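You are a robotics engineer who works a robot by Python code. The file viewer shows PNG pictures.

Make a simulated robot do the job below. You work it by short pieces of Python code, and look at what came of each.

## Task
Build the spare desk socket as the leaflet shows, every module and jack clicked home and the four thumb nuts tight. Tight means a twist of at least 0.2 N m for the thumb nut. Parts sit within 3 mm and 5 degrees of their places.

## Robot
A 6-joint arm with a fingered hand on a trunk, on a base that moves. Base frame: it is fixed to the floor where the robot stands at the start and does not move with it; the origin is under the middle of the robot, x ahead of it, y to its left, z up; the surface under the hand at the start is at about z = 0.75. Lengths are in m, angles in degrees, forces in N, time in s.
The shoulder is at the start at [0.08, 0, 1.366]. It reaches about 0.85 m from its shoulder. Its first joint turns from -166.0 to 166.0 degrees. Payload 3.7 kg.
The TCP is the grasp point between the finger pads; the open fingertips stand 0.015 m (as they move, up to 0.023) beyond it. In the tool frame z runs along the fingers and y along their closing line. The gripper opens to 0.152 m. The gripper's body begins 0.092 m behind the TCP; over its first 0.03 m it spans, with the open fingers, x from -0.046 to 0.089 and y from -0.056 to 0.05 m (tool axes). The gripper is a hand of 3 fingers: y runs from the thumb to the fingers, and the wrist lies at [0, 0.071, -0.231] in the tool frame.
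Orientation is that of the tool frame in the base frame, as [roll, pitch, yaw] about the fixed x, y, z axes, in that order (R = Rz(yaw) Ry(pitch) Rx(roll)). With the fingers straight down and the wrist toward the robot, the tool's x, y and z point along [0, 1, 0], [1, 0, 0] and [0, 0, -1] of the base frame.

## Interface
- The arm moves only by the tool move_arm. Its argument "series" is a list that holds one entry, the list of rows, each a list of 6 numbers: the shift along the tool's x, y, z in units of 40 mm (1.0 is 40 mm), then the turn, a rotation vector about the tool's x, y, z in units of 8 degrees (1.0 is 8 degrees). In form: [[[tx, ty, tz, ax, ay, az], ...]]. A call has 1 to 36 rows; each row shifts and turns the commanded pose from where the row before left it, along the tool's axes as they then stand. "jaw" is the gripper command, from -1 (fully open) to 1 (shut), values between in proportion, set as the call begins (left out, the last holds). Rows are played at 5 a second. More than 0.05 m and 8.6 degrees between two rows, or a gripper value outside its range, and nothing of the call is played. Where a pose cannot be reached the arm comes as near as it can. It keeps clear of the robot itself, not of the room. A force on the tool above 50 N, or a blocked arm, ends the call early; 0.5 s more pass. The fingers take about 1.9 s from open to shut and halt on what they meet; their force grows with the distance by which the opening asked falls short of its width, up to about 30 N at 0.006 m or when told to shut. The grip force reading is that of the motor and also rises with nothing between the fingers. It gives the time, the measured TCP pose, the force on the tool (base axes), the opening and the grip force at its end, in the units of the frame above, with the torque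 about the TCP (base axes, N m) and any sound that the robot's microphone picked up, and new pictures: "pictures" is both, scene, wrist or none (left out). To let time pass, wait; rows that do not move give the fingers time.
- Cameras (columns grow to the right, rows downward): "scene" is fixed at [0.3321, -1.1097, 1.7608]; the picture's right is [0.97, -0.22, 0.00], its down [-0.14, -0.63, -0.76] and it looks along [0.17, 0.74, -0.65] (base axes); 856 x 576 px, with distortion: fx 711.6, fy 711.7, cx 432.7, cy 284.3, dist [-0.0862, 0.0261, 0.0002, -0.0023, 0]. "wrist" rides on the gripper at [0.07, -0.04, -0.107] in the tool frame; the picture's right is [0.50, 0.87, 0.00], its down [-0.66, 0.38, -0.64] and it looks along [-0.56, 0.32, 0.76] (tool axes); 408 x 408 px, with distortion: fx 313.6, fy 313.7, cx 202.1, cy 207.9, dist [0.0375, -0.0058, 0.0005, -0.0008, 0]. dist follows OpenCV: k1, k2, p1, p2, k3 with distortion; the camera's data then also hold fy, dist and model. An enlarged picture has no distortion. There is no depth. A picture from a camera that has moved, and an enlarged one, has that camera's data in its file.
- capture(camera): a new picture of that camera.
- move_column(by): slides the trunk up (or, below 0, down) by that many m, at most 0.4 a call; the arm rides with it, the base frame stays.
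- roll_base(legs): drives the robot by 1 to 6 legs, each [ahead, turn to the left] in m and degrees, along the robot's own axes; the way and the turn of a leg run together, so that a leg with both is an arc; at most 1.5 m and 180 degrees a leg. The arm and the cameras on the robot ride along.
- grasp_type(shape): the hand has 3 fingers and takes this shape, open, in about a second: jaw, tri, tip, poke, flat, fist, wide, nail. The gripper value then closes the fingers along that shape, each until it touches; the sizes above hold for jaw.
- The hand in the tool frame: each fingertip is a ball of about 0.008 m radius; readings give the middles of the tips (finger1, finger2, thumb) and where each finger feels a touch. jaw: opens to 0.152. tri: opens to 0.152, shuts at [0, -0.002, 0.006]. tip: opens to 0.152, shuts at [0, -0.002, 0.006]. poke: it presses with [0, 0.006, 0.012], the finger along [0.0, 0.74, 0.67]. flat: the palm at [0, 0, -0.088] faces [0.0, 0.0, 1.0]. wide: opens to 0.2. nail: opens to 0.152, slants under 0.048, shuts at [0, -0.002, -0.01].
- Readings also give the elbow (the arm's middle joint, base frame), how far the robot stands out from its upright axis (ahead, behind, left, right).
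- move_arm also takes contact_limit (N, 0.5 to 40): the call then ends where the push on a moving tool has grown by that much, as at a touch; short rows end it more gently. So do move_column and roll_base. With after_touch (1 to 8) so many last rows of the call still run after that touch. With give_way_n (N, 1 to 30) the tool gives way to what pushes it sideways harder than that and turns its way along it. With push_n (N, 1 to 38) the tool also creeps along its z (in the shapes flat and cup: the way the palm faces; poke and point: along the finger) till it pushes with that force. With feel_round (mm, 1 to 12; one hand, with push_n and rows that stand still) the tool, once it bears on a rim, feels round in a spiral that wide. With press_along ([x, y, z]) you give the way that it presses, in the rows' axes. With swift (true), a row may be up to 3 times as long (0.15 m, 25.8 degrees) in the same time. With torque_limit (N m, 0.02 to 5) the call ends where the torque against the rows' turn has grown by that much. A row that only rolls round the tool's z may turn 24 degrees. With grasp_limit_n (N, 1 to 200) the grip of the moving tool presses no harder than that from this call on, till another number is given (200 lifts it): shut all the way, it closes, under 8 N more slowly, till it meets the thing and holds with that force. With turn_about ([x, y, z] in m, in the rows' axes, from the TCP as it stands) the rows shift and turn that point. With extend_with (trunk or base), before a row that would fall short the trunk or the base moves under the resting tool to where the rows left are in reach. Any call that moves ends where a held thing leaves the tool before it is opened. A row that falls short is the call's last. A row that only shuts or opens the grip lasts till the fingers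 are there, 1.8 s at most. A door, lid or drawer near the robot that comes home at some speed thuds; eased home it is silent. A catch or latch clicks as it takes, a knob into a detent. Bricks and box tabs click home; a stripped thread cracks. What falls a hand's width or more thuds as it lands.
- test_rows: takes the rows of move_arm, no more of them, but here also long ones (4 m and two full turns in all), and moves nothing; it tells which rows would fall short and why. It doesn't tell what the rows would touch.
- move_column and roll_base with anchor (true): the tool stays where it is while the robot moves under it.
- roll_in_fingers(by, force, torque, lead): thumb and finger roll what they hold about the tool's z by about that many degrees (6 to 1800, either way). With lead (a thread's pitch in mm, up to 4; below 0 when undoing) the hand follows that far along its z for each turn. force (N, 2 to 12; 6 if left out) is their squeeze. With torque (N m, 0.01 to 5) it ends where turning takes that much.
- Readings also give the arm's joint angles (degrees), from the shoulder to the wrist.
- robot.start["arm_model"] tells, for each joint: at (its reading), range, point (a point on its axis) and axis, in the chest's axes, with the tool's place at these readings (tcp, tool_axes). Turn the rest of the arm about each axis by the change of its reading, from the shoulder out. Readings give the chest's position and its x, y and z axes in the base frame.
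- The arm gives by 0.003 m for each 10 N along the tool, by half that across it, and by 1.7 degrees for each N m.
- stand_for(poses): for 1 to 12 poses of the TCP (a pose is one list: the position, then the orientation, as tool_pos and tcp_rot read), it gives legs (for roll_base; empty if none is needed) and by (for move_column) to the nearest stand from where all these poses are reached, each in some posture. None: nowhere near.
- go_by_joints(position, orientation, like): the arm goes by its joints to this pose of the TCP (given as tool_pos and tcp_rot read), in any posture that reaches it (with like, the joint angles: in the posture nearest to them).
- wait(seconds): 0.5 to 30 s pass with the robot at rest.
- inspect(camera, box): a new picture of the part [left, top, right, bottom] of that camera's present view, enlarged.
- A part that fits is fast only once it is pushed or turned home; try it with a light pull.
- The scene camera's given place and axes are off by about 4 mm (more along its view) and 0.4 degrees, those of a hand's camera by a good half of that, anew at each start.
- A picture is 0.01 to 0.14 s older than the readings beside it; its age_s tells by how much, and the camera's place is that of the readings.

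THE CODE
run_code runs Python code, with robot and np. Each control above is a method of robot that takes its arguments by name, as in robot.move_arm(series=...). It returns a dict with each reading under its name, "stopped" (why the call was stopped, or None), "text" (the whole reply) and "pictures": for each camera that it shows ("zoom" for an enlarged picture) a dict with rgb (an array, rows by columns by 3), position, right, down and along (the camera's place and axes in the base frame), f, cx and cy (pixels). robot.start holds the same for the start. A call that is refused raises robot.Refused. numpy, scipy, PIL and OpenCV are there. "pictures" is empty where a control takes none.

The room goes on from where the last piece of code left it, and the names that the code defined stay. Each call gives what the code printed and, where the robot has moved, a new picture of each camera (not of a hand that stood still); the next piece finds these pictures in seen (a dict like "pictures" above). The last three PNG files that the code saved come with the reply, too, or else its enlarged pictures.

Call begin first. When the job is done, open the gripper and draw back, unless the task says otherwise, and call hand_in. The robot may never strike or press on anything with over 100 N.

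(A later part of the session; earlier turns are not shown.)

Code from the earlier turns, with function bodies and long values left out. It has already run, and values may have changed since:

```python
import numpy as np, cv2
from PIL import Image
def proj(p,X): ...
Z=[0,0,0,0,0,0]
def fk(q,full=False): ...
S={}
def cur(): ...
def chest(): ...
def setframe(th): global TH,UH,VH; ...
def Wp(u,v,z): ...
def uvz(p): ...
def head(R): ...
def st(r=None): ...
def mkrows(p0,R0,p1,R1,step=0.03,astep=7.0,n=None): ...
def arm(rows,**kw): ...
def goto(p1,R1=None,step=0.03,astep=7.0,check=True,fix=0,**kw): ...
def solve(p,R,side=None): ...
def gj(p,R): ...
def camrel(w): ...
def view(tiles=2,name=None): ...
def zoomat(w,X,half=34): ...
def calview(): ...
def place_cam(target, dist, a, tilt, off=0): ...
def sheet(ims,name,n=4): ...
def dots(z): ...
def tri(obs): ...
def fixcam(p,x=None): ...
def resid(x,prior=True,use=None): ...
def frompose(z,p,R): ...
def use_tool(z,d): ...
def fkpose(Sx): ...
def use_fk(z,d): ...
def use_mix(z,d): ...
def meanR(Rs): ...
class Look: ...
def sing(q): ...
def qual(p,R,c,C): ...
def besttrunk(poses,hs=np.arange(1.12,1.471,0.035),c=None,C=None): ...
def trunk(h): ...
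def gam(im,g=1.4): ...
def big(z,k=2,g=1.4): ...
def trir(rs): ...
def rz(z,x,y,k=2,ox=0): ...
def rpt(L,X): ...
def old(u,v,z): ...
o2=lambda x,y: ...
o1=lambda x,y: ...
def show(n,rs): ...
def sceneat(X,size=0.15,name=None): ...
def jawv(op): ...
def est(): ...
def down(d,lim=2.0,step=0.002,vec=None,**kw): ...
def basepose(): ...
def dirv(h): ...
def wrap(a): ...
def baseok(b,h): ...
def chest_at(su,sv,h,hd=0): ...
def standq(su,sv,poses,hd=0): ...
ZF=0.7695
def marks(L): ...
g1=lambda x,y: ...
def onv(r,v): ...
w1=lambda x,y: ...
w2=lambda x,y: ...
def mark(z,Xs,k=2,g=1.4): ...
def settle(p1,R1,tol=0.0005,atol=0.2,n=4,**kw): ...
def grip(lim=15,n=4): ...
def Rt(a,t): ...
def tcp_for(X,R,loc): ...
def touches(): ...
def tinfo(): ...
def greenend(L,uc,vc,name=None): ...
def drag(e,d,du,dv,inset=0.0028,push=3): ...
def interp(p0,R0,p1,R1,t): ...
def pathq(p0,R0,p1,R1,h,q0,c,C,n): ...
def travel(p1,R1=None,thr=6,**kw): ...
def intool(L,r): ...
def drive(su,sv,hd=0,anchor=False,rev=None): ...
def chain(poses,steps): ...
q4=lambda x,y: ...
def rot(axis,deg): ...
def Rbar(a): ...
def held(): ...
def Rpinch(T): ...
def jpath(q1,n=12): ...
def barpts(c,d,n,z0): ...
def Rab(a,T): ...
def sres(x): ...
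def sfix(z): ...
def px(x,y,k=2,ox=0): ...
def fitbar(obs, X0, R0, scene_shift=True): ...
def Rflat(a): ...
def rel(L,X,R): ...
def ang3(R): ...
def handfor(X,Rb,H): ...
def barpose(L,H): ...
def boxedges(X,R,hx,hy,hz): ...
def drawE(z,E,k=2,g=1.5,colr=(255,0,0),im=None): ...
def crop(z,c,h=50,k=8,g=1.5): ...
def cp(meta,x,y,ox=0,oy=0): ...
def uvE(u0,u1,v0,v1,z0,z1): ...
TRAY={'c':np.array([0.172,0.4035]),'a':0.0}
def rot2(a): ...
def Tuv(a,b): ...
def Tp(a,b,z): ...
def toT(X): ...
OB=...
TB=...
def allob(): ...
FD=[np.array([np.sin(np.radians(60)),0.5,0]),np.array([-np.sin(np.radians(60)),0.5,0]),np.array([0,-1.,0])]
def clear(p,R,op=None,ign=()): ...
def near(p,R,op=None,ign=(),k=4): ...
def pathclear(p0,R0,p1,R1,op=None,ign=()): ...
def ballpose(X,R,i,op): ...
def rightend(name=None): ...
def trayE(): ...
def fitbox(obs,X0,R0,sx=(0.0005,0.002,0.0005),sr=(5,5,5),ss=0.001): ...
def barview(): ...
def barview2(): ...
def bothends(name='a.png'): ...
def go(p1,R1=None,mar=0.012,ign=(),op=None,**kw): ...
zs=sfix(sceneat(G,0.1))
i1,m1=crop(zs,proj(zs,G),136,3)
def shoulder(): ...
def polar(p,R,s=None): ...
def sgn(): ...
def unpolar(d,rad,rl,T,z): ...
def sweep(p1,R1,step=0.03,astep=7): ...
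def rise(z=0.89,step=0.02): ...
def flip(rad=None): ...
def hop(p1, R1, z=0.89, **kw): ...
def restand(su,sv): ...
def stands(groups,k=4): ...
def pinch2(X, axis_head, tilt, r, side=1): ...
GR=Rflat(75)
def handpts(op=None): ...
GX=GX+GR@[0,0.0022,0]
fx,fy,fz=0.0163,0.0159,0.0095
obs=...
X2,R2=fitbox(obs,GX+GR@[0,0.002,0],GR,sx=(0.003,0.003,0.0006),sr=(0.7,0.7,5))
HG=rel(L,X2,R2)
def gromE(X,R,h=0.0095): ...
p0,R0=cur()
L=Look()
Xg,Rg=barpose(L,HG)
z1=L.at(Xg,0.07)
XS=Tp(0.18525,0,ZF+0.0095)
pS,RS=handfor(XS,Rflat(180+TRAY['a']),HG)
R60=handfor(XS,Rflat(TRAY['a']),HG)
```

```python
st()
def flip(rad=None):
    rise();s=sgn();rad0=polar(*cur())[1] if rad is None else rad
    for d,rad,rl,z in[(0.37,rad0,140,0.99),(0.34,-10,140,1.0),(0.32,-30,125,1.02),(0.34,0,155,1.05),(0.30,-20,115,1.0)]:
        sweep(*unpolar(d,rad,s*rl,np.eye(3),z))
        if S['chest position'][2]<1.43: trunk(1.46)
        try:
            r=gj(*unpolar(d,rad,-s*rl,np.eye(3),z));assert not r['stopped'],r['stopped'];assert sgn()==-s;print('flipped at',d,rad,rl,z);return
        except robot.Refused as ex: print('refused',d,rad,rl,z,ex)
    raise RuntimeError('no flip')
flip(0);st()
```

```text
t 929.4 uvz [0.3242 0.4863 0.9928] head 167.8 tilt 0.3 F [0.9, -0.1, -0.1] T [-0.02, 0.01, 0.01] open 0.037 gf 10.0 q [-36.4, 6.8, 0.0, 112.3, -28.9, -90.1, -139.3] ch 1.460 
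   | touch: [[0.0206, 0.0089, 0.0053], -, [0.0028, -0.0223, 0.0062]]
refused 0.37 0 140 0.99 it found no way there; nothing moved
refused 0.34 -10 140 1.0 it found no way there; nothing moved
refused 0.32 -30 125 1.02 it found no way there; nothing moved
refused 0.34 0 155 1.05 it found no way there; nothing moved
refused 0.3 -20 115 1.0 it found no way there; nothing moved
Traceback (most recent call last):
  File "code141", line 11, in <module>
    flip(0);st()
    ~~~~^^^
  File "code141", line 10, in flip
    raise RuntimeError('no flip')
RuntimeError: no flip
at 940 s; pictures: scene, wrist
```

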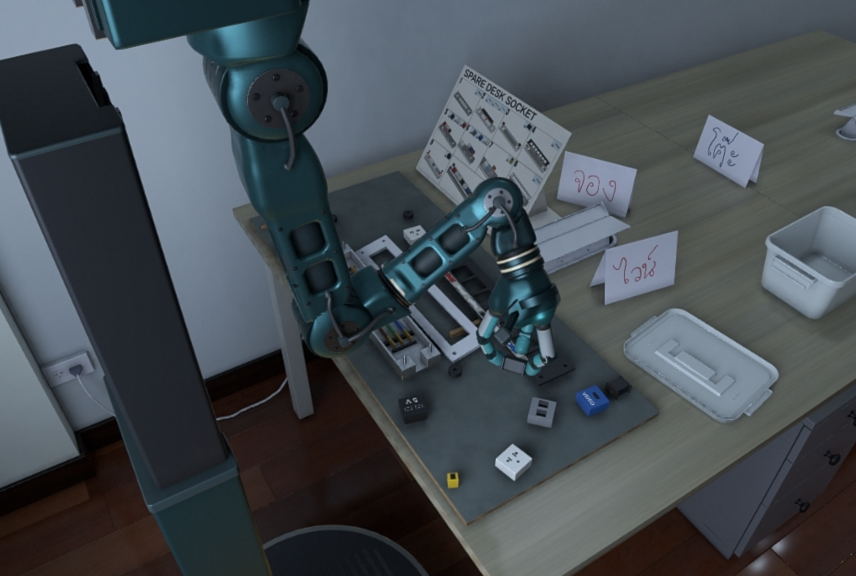

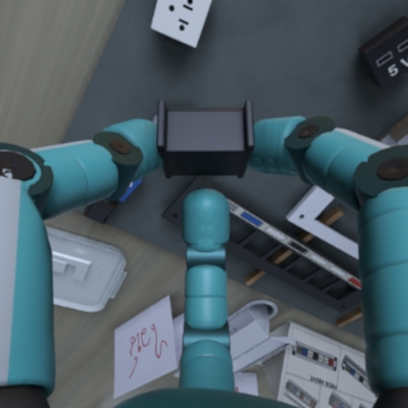

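```python
def jposes(q1,n):
    c,C=chest();q0=np.array(S['joint angles'],float);out=[]
    for t in np.linspace(0,1,n+1):
        p,R=fk(q0+(np.array(q1)-q0)*t);out.append((C@p+c,C@R))
    return out
def jrows(P):
    rows=[]
    for (p0,R0),(p1,R1) in zip(P[:-1],P[1:]): rows+=mkrows(p0,R0,p1,R1,0.04,8)
    return rows
a0=polar(*cur());print(a0[:3])
m,q1=solve(*unpolar(0.33,-5,-125,np.eye(3),1.0));print(m,q1)
P=jposes(q1,36);rows=jrows(P);print(len(rows))
for p,R in P[::4]: print(np.round(uvz(p),3),round(head(R)),round(np.degrees(np.arccos(-R[2,2]))),near(p,R,k=1))
print(robot.test_rows(series=[rows[:36]])['text'][:600])
```

```text
(np.float64(0.29980411314578365), np.float64(-19.798553197223686), np.float64(114.64890226271967))
14.154918519028342 [  16.24529606    3.35392528    0.          118.70676557   36.8354023
 -100.84508148  127.75173775]
36
[0.603 0.44  0.999] 95 0 [('white3', 197.8)]
[0.581 0.495 1.001] 78 20 [('grey', 196.8)]
[0.573 0.542 1.016] 61 37 [('grey', 203.6)]
[0.58  0.574 1.034] 41 50 [('grey', 217.1)]
[0.596 0.589 1.047] 7 57 [('blue', 227.4)]
[0.612 0.587 1.047] -39 57 [('blue', 227.5)]
[0.619 0.571 1.035] -74 51 [('grey', 218.7)]
[0.609 0.545 1.016] -95 38 [('grey', 204.2)]
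[0.578 0.516 1.001] -112 20 [('grey', 194.9)]
code143:13: RuntimeWarning: invalid value encountered in arccos
  for p,R in P[::4]: print(np.round(uvz(p),3),round(head(R)),round(np.degrees(np.arccos(-R[2,2]))),near(p,R,k=1))
Traceback (most recent call last):
  File "code143", line 13, in <module>
    for p,R in P[::4]: print(np.round(uvz(p),3),round(head(R)),round(np.degrees(np.arccos(-R[2,2]))),near(p,R,k=1))
                                                               ~~~~~^^^^^^^^^^^^^^^^^^^^^^^^^^^^^^^^
ValueError: cannot convert float NaN to integer
at 940 s; pictures: none, as the robot has not moved
```

```python
def flip(rad=None):
    rise();s=sgn();rad=polar(*cur())[1] if rad is None else rad;rad=float(np.clip(rad,-30,20))
    sweep(*unpolar(0.33,rad,s*125,np.eye(3),0.98))
    if S['chest position'][2]<1.43: trunk(1.46)
    m,q1=solve(*unpolar(0.33,rad,-s*125,np.eye(3),0.98));assert m>5
    P=jposes(q1,36);rows=jrows(P);assert min(min(clear(p,R).values()) for p,R in P[::3])>0.06
    for i in range(0,len(rows),36):
        t=robot.test_rows(series=[rows[i:i+36]])['text'];assert 'would fall short' not in t,t
        r=arm(rows[i:i+36]);assert not r['stopped'],r['stopped']
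    assert sgn()==-s
flip(-5);st()
hop(pS,RS,z=0.88);st()
go(pS+[0,0,0.05],RS,step=0.015);st()
def gview(g=1.9):
    global zs,z1,i1,m1,Xg,Rg
    Xg,Rg=barpose(L,HG);print('grommet',np.round(toT(Xg),4),ang3(Rg@rot([0,0,1],180)),near(L.p,L.R,k=2))
    E=gromE(Xg,Rg)+trayE()
    z1=L.at((Xg+XS+[0,0,0.01])/2,0.085)
    zs=sfix(sceneat(Xg,0.12));i1,m1=crop(zs,proj(zs,(Xg+XS)/2),136,3)
    im=drawE(zs,E,3,1.6);x0,y0,k=m1;i2=np.pad(im,((600,600),(600,600),(0,0)))[y0*3+600:y0*3+1416,x0*3+600:x0*3+1416]
    sheet([drawE(z1,E,2,g),i2,big(z1,2,g),i1],'a.png',2)
L=Look();gview()
```

```text
t 949.2 uvz [0.5258 0.485  0.98  ] head -130.2 tilt 0.0 F [-0.4, -0.4, -0.4] T [-0.01, 0.03, 0.0] open 0.0372 gf 9.9 q [16.0, 1.6, 0.0, 116.0, 36.2, -97.0, 125.4] ch 1.460 
   | touch: [[0.0201, 0.0081, 0.0044], -, [0.0026, -0.023, 0.0055]]
t 951.8 uvz [0.3557 0.404  0.8829] head -114.8 tilt 34.6 F [-0.9, 0.1, -0.2] T [0.0, 0.02, 0.01] open 0.0371 gf 10.3 q [-13.1, 10.4, 0.0, 78.7, 35.9, -91.7, 143.3] ch 1.460 
   | touch: [[0.0202, 0.0086, 0.0053], -, [0.0031, -0.0231, 0.0054]]
t 952.9 uvz [0.355  0.4054 0.8423] head -115.6 tilt 34.4 F [-0.1, -0.1, 0.5] T [0.01, 0.01, 0.0] open 0.0375 gf 9.8 q [-13.4, 12.1, 0.0, 67.7, 35.6, -83.5, 138.6] ch 1.460 
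   | touch: [[0.0197, 0.0081, 0.005], -, [0.0035, -0.0224, 0.0052]]
grommet [ 1.858e-01 -5.000e-04  8.262e-01] [ 0.08 -0.01 -0.4 ] [('studRf', 26.2), ('studRn', 30.5)]
at 953 s; pictures: scene, wrist, a.png
```

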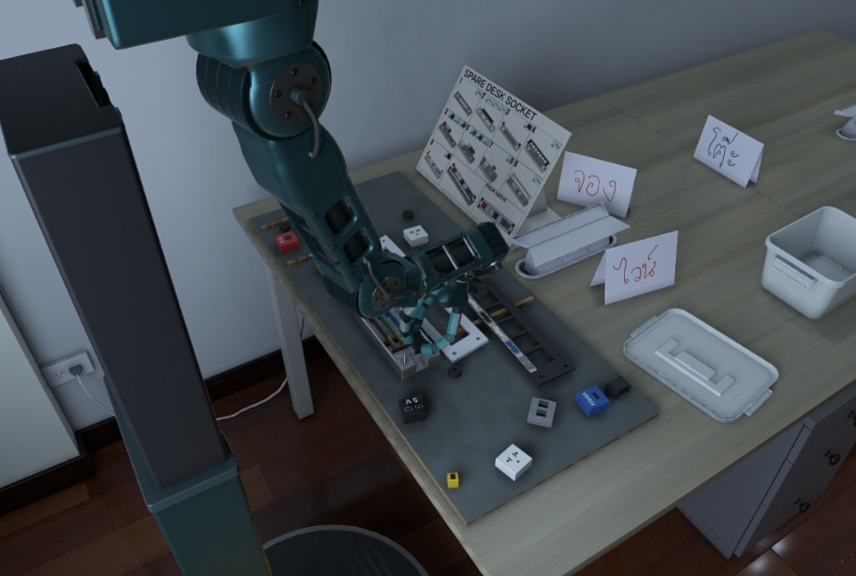

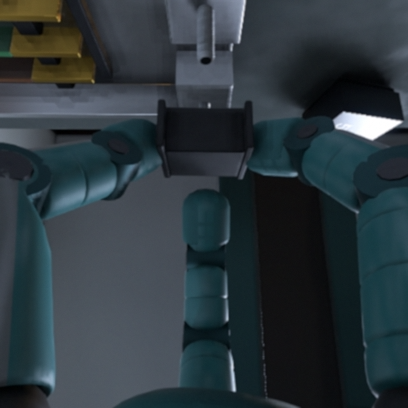

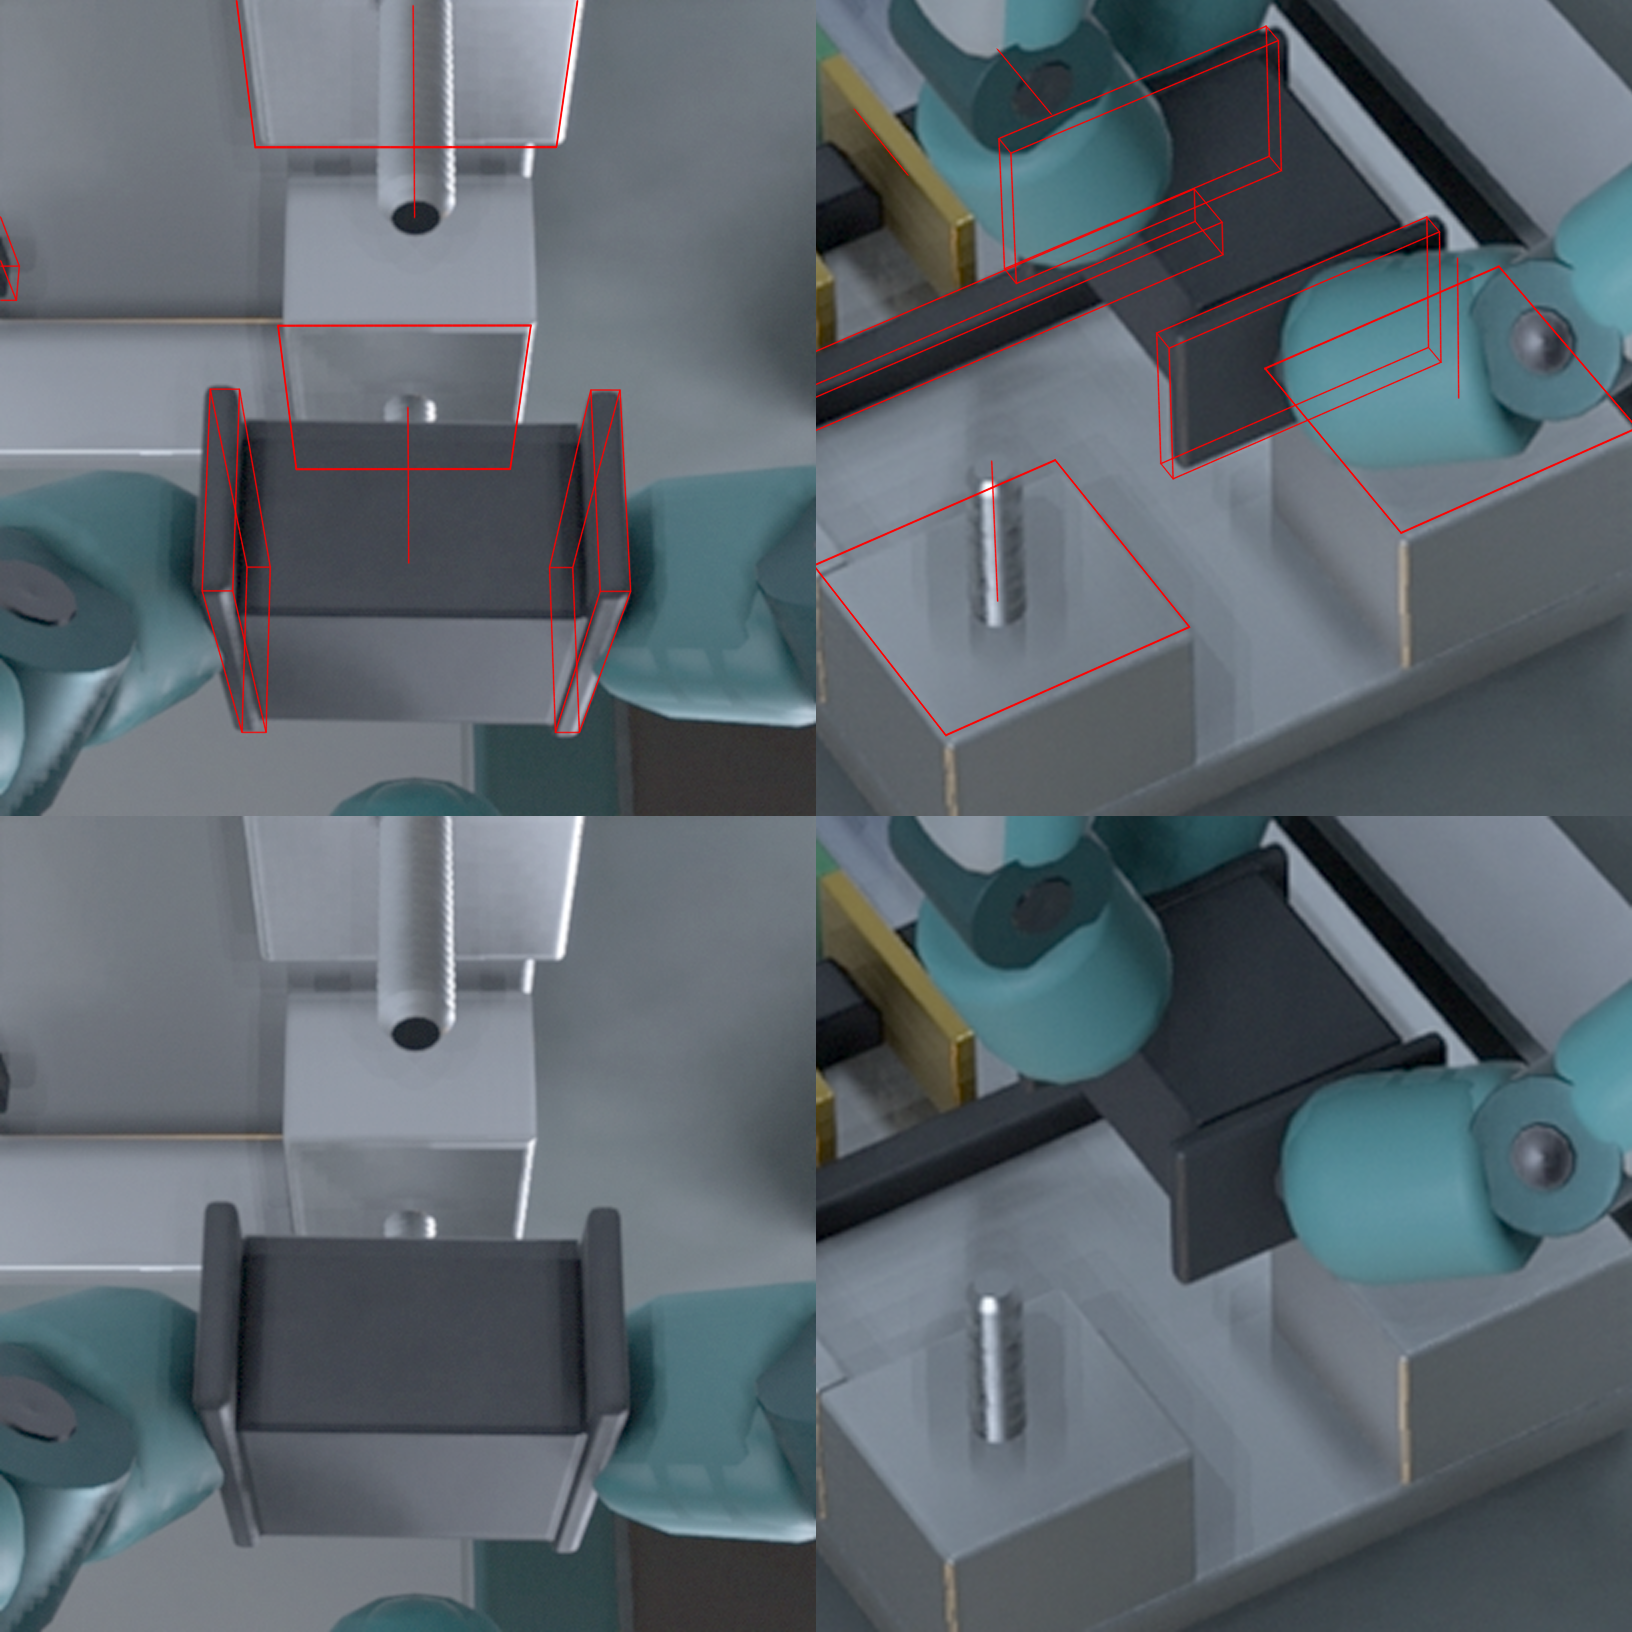

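```python
cor=UH*0.00085-VH*0.00095
goto(pS+cor+[0,0,0.028],RS,step=0.008)
L=settle(pS+cor+[0,0,0.0215],RS,n=3,contact_limit=1.5);st();gview()
```

```text
settle 2 err uvz mm [ 0.9 -0.4  0.7] rot [-0.08  0.05  0.27]
t 957.9 uvz [0.3552 0.404  0.816 ] head -115.6 tilt 34.3 F [-0.14, -0.37, 0.17] T [0.03, 0.0, -0.04] open 0.0372 gf 9.1 q [-13.4, 14.1, 0.0, 58.7, 36.3, -77.8, 134.5] ch 1.460 
   | touch: [[0.0205, 0.0083, 0.0059], -, [0.0028, -0.0229, 0.0063]]
grommet [ 1.852e-01 -5.000e-04  7.998e-01] [ 0.08 -0.05 -0.37] [('studRn', 6.2), ('t_blockRf', 10.0)]
at 958 s; pictures: scene, wrist, a.png
```

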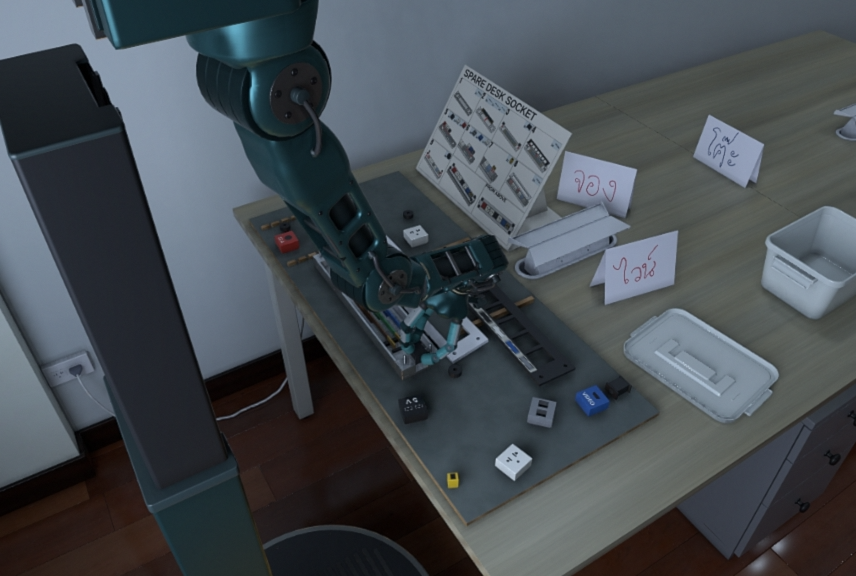

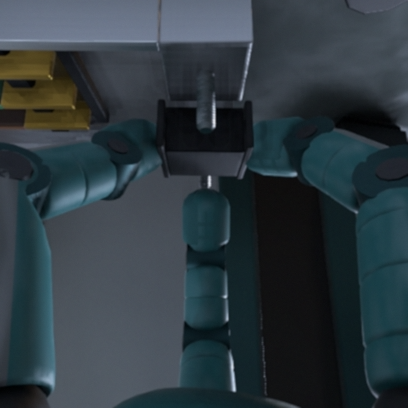

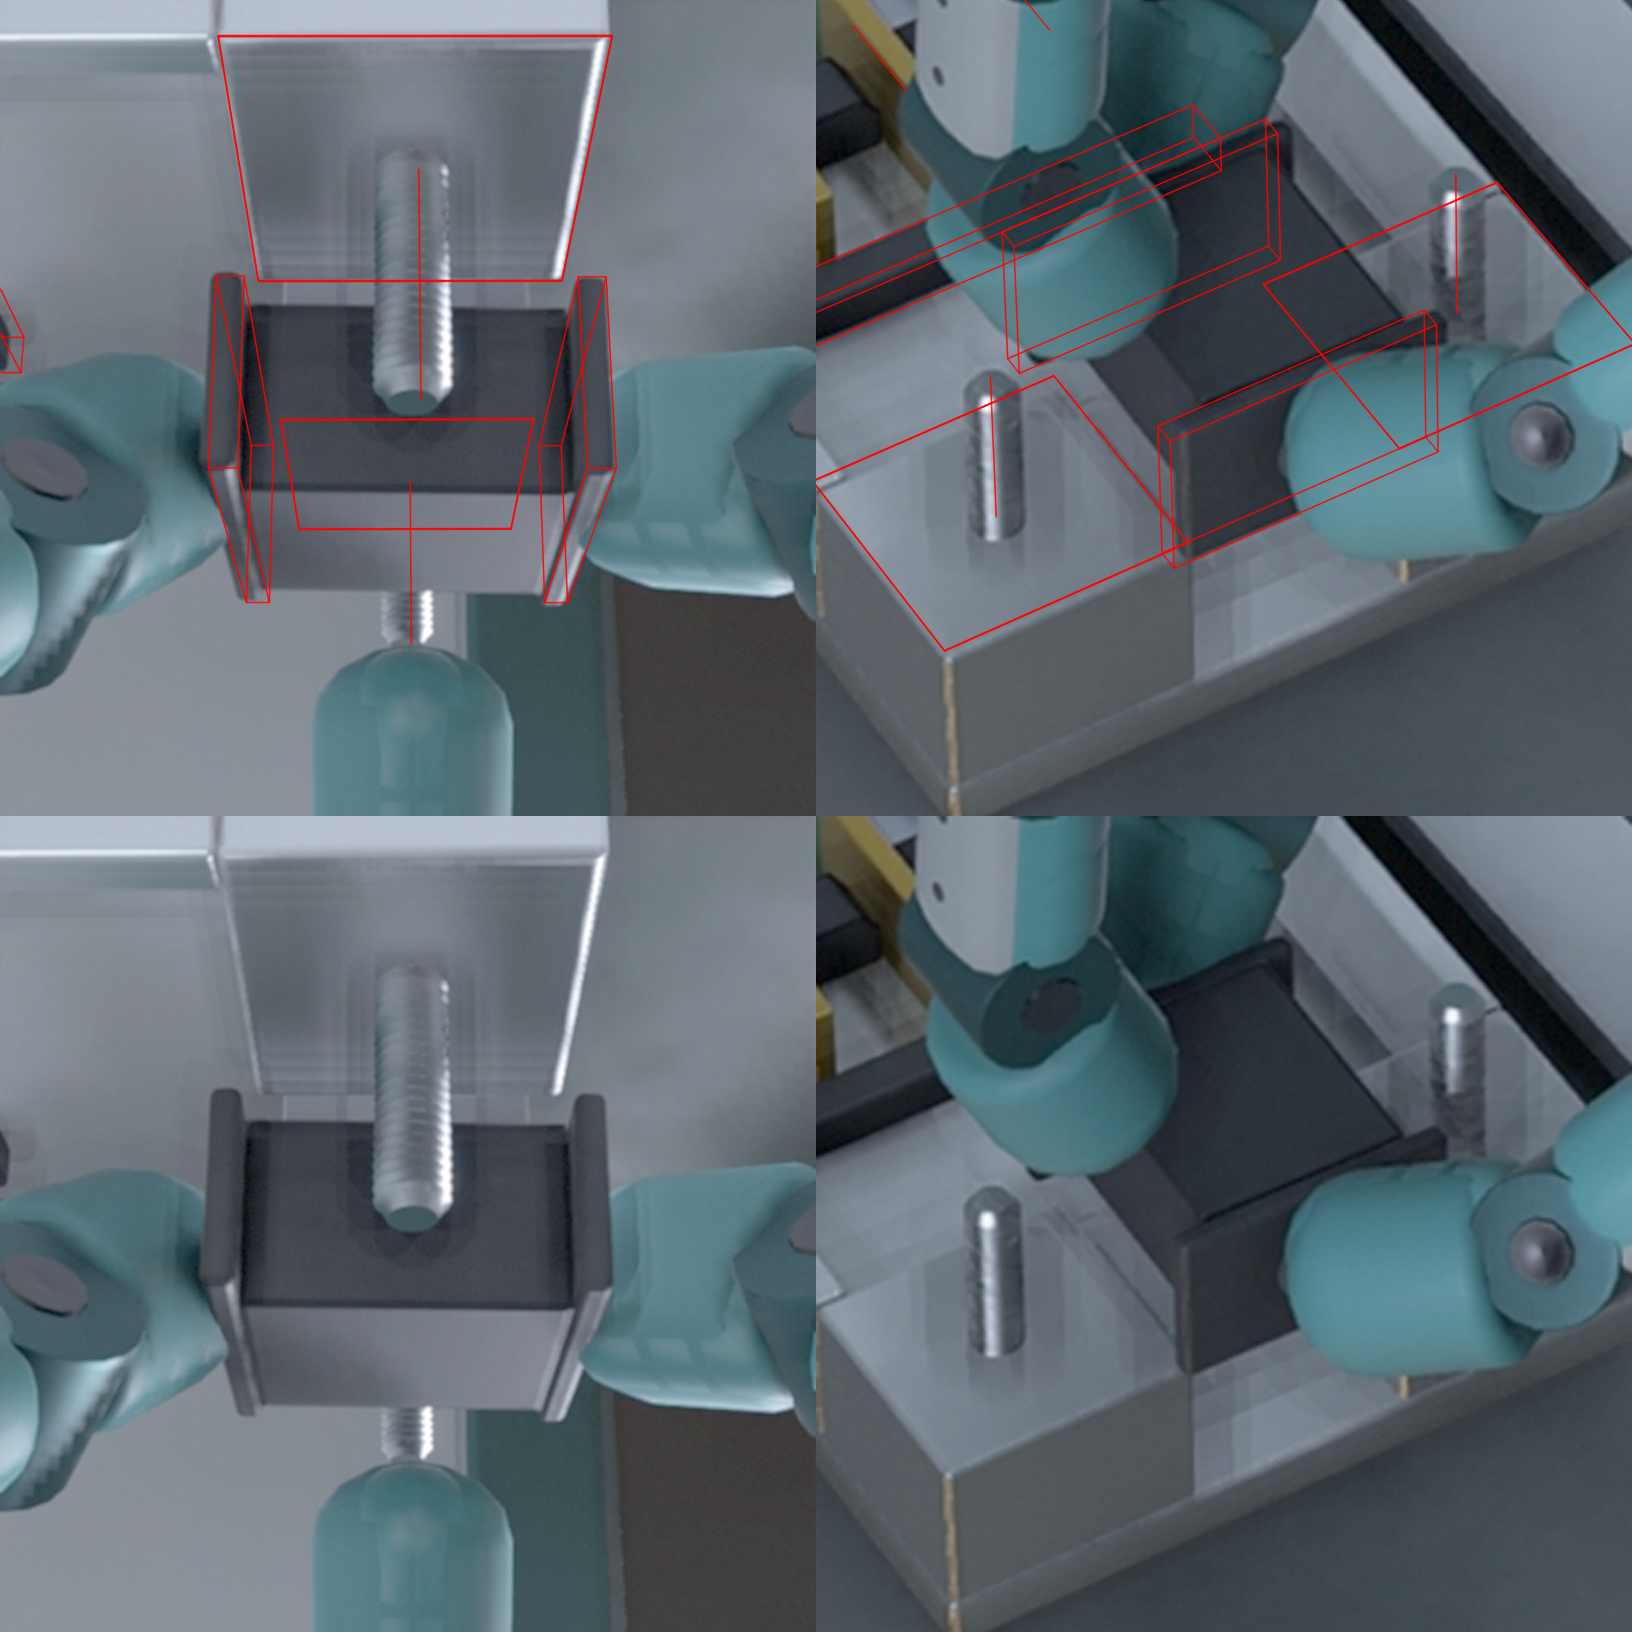

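```python
p0,R0=L.p,L.R
rows=mkrows(p0,R0,p0-VH*0.0006-[0,0,0.004],R0,n=4)+mkrows(p0,R0,p0-[0,0,0.012],R0,n=7)
arm(rows+[Z],contact_limit=1.5);st();tinfo()
L=Look();gview()
```

```text
t 960.6 uvz [0.3549 0.4029 0.8027] head -115.6 tilt 34.3 F [-0.1, -0.1, 0.1] T [-0.01, -0.02, 0.05] open 0.0372 gf 9.9 q [-13.5, 15.4, 0.0, 53.4, 36.8, -74.6, 132.1] ch 1.460 STOP:stopped in row 11: the force on the tool changed by as much as was asked; the commanded pose now lies on the row's line, as far along as the tool got
   | touch: [[0.0197, 0.0081, 0.0054], -, [0.0026, -0.0232, 0.0061]]
   | stopped in row 11: the force on the tool changed by as much as was asked; the commanded pose now lies on the row's line, as far along as the tool got
  finger 0 touch uvz [0.3721 0.4105 0.7909] from ball mm [-5.8 -0.2  0.4]
  finger 2 touch uvz [0.3365 0.4108 0.7898] from ball mm [ 5.1  0.5 -1. ]
grommet [ 0.1854 -0.0019  0.7865] [ 0.08 -0.12 -0.33] [('studRn', -1.5), ('t_blockRf', 4.4)]
at 961 s; pictures: scene, wrist, a.png
```

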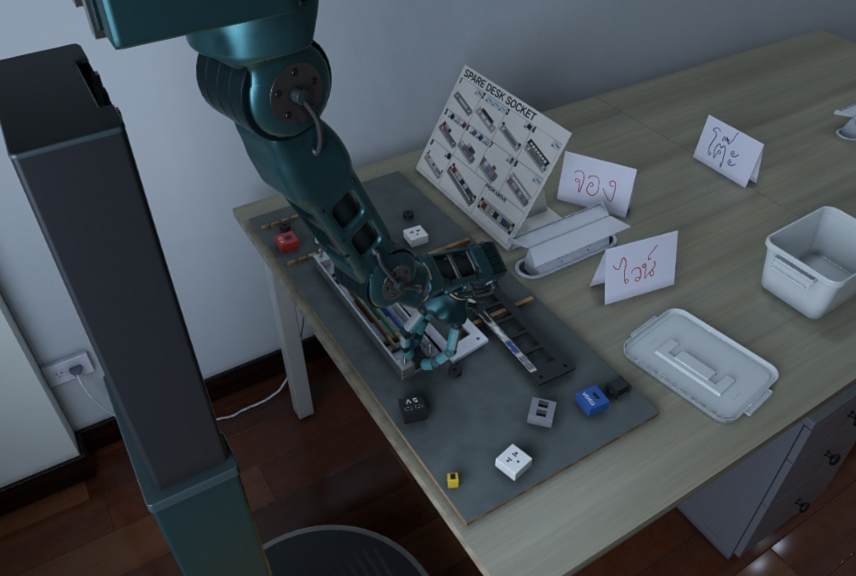

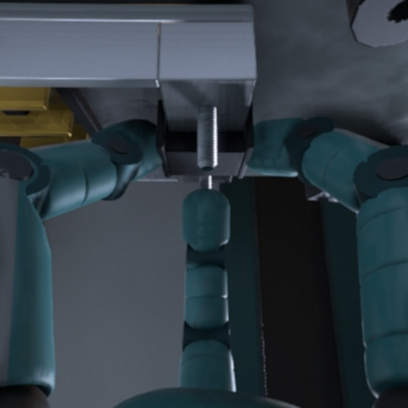

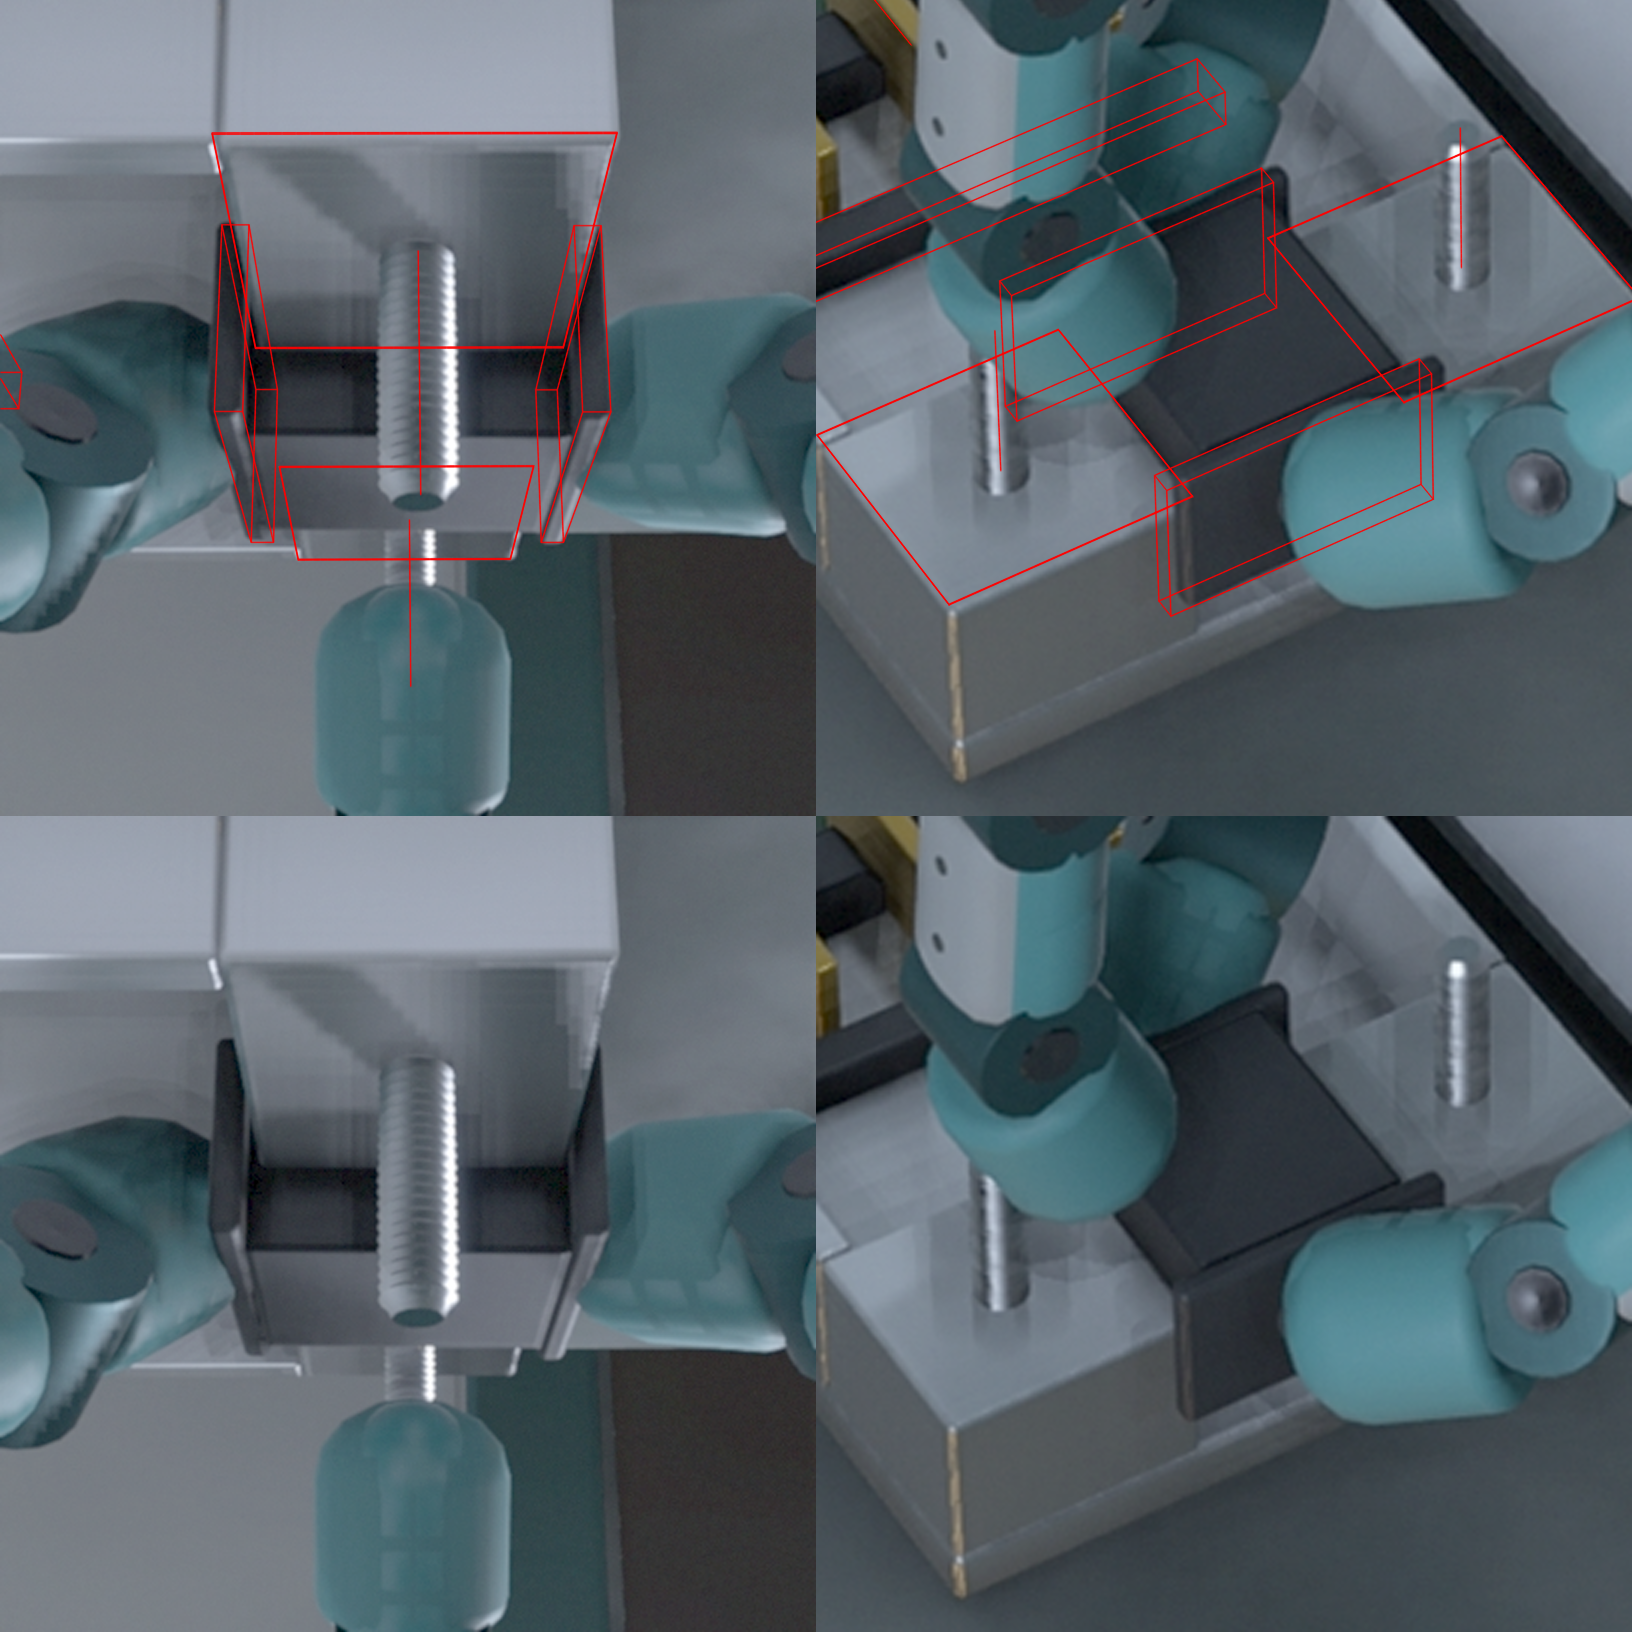

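```python
t0=np.array(S['fingertips']);t1=np.array([d*0.0305+[0,0,0.006] for d in FD])
for dz in(0,0.002,0.004,0.006,0.008):
    print(dz,[min(v for k,v in clear(L.p+[0,0,dz],L.R,[list(x) for x in t0+(t1-t0)*t]).items() if k.startswith('stud')).__round__(4) for t in np.linspace(0,1,6)])
print(toT(L.p+L.R@t0[1]),toT(L.p+L.R@t1[1]))
```

```text
0 [-0.0015, -0.0047, -0.0077, -0.0069, -0.0058, -0.0032]
0.002 [-0.0011, -0.0043, -0.0059, -0.0049, -0.0038, -0.0016]
0.004 [-0.0006, -0.0032, -0.004, -0.0029, -0.0018, 0.0002]
0.006 [0.0002, -0.0017, -0.002, -0.0009, 0.0002, 0.002]
0.008 [0.0014, -0.0, -0.0, 0.0011, 0.0022, 0.0039]
[ 0.18571362 -0.01680165  0.80889587] [ 0.18611818 -0.03484706  0.81466987]
at 961 s; pictures: none, as the robot has not moved
```

```python
p0,R0=L.p,L.R
arm(mkrows(p0,R0,p0+VH*0.0005+[0,0,0.0068],R0,n=3)+[Z,Z]);p,R=est();print(np.round(uvz(p-p0)*1000,1))
arm([Z]*4,jaw=jawv(0.048));st()
p0,R0=cur();goto(p0+[0,0,0.02],R0,step=0.006);st()
L=Look();gview()
```

```text
[0.3 0.5 7. ]
t 964.4 uvz [0.3555 0.403  0.8092] head -115.6 tilt 34.3 F [-0.02, -0.22, 0.04] T [0.0, 0.0, 0.01] open 0.0485 gf 0.0 q [-13.5, 14.7, 0.0, 56.2, 36.5, -76.2, 133.4] ch 1.460 
t 965.5 uvz [0.3543 0.4048 0.8297] head -115.7 tilt 34.1 F [0.6, -0.5, -0.7] T [0.02, -0.01, 0.01] open 0.0486 gf 0.1 q [-13.4, 13.0, 0.0, 63.3, 35.9, -80.6, 136.6] ch 1.460 
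grommet [ 1.858e-01 -2.000e-04  8.130e-01] [ 0.09 -0.11 -0.35] [('t_blockRf', 20.7), ('studRf', 22.4)]
at 966 s; pictures: scene, wrist, a.png
```

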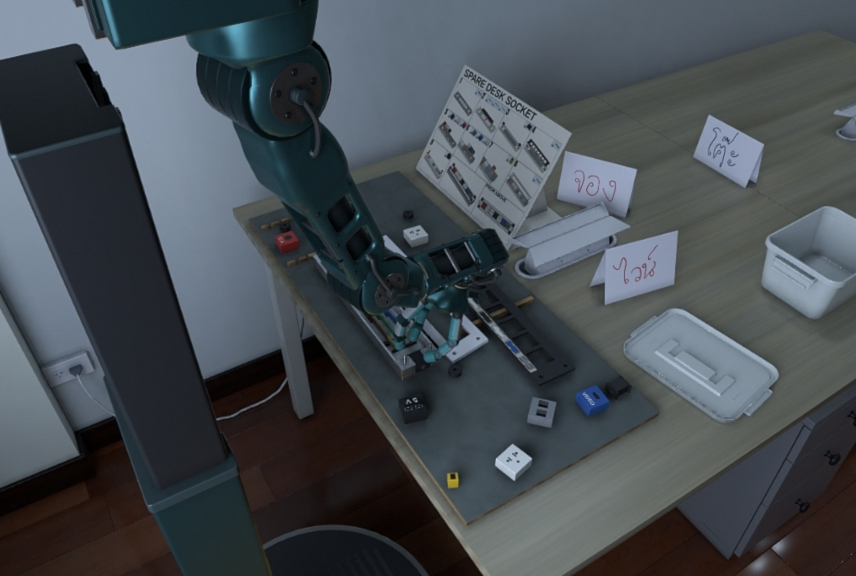

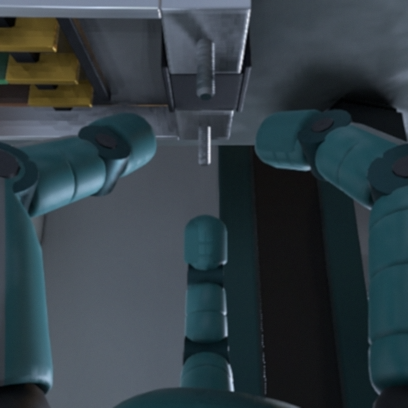

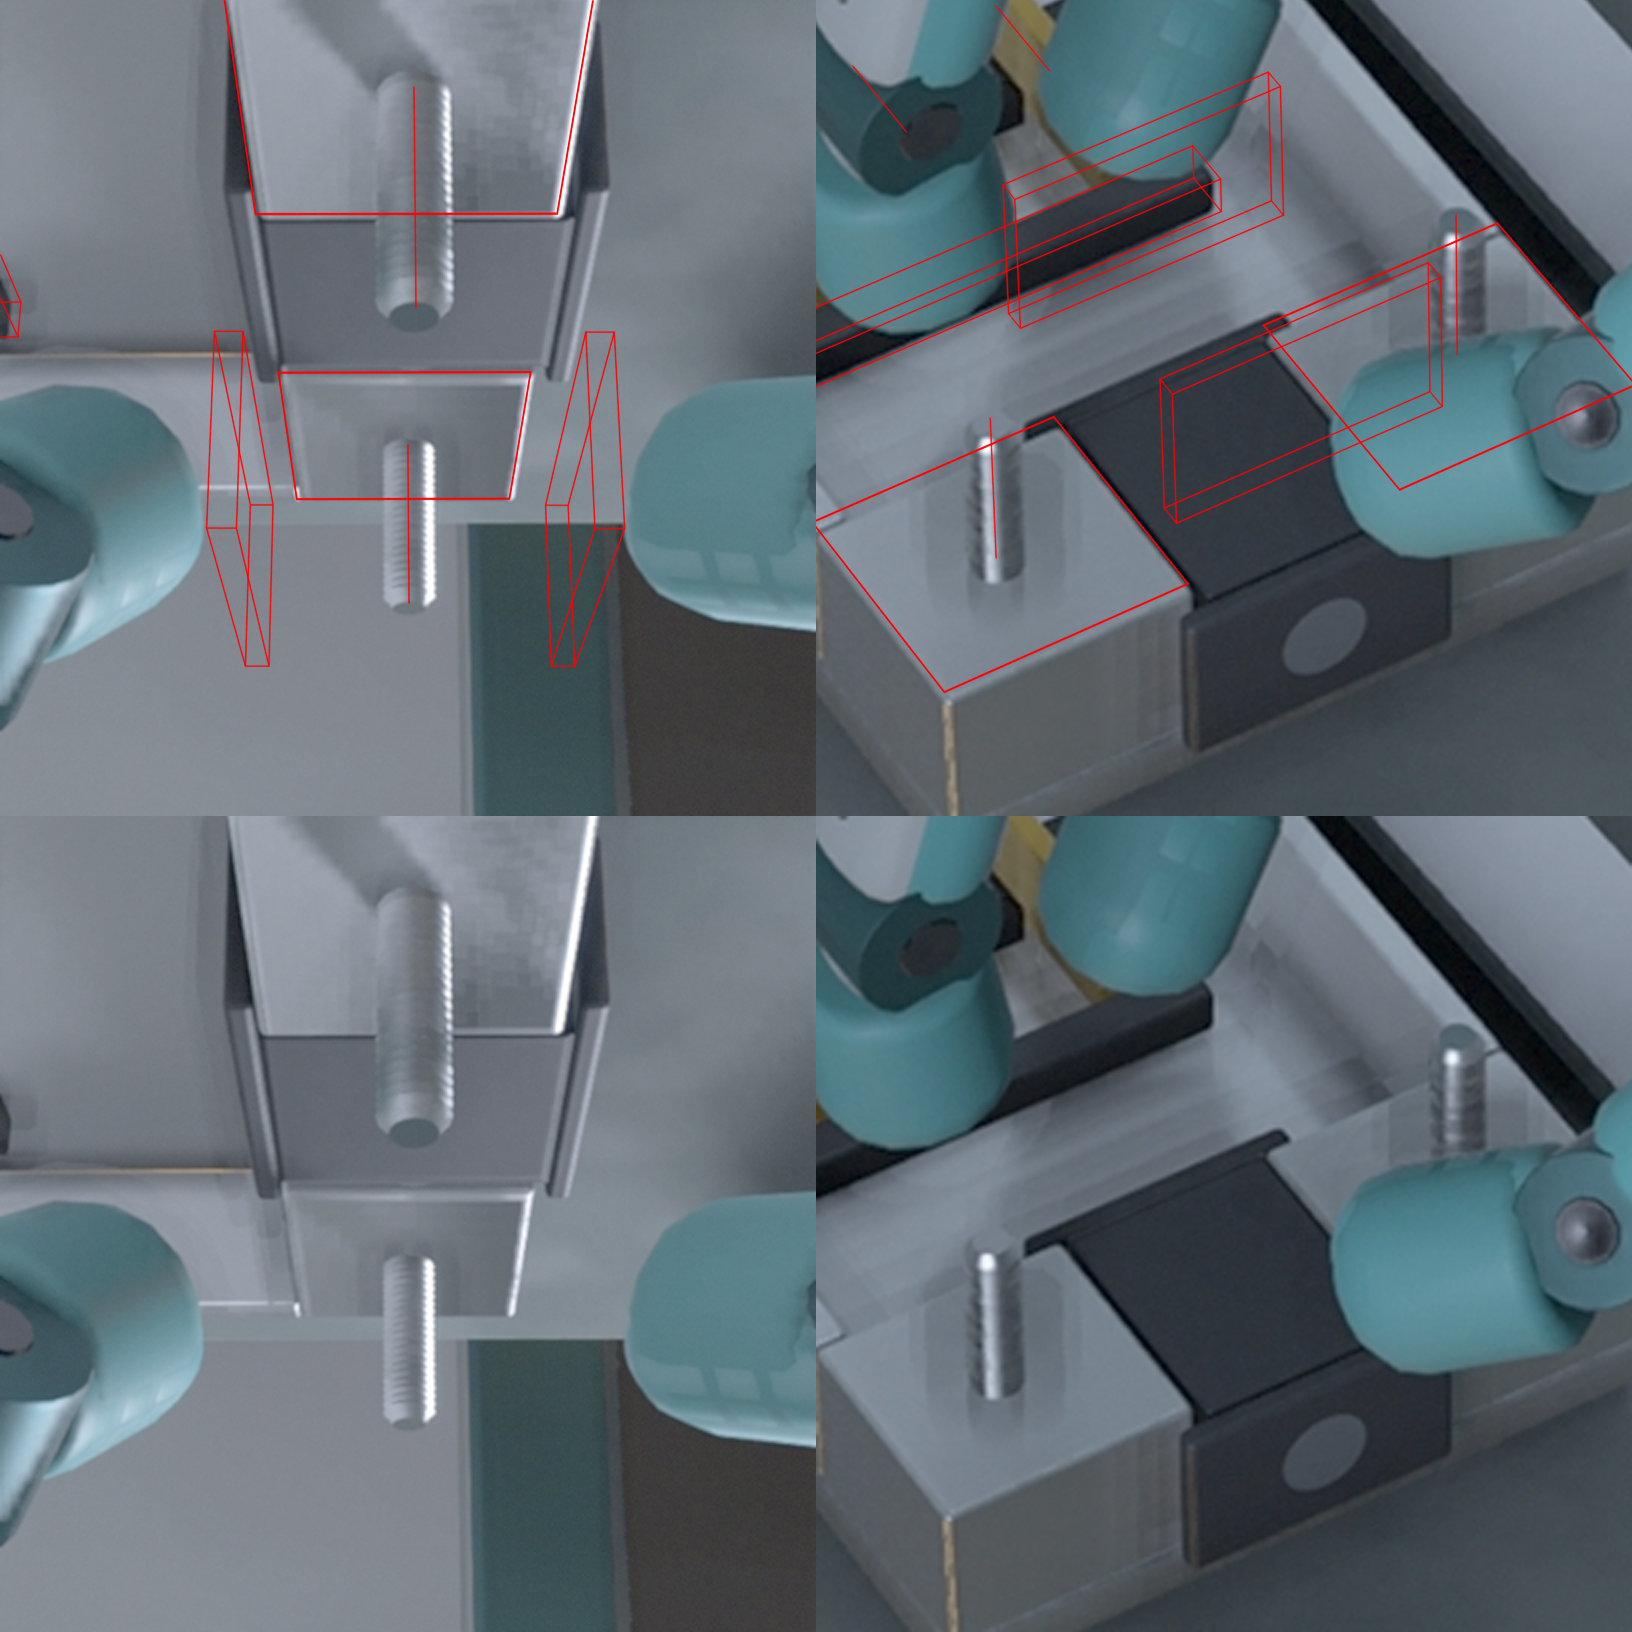

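```python
TB['gromR']=(0.18525,0,0,0.0175,0.016,0.789)
rise(0.88);arm([Z],jaw=jawv(0.10))
G=Wp(0.601,0.685,0.775)
for a_ in(-150,-135,-120):
    p,R=place_cam(G,0.22,a_,25,8);print(np.round(uvz(p),3),near(p,R,k=1),besttrunk([(p,R)]))
p,R=place_cam(G,0.22,-150,25,8)
hop(p,R);go(p,R);L1=Look();st()
za=L1.at(G,0.09)
o=L1.ortho(0.55,0.6724,0.61,0.7324,0.7795,0.00015,None,0.01)
zs=sfix(sceneat(G,0.1));i1,m1=crop(zs,proj(zs,G),136,3)
sheet([big(za,2,1.9),gam(o[:816,:816],1.6),gam(i1,1.3)],'a.png',2)
```

```text
[0.6   0.684 0.862] [('blue', 37.2)] (np.float64(1.3649999999999995), [22.0, 28.0, 34.0, 39.0, 41.0, 44.0, 48.0, 50.0, 43.0, 35.0, 25.0])
[0.6   0.684 0.862] [('blue', 36.5)] (np.float64(1.3649999999999995), [18.0, 23.0, 28.0, 33.0, 38.0, 44.0, 49.0, 54.0, 48.0, 39.0, 28.0])
[0.6   0.684 0.862] [('blue', 36.5)] (np.float64(1.3999999999999995), [13.0, 16.0, 20.0, 24.0, 29.0, 33.0, 38.0, 42.0, 45.0, 36.0, 20.0])
t 973.7 uvz [0.6    0.6836 0.8624] head -147.5 tilt 25.2 F [-0.07, 0.15, -0.12] T [-0.02, 0.01, 0.0] open 0.0988 gf 0.2 q [13.0, 19.5, 0.0, 57.2, 43.9, -30.6, 99.4] ch 1.460
at 974 s; pictures: scene, wrist, a.png
```

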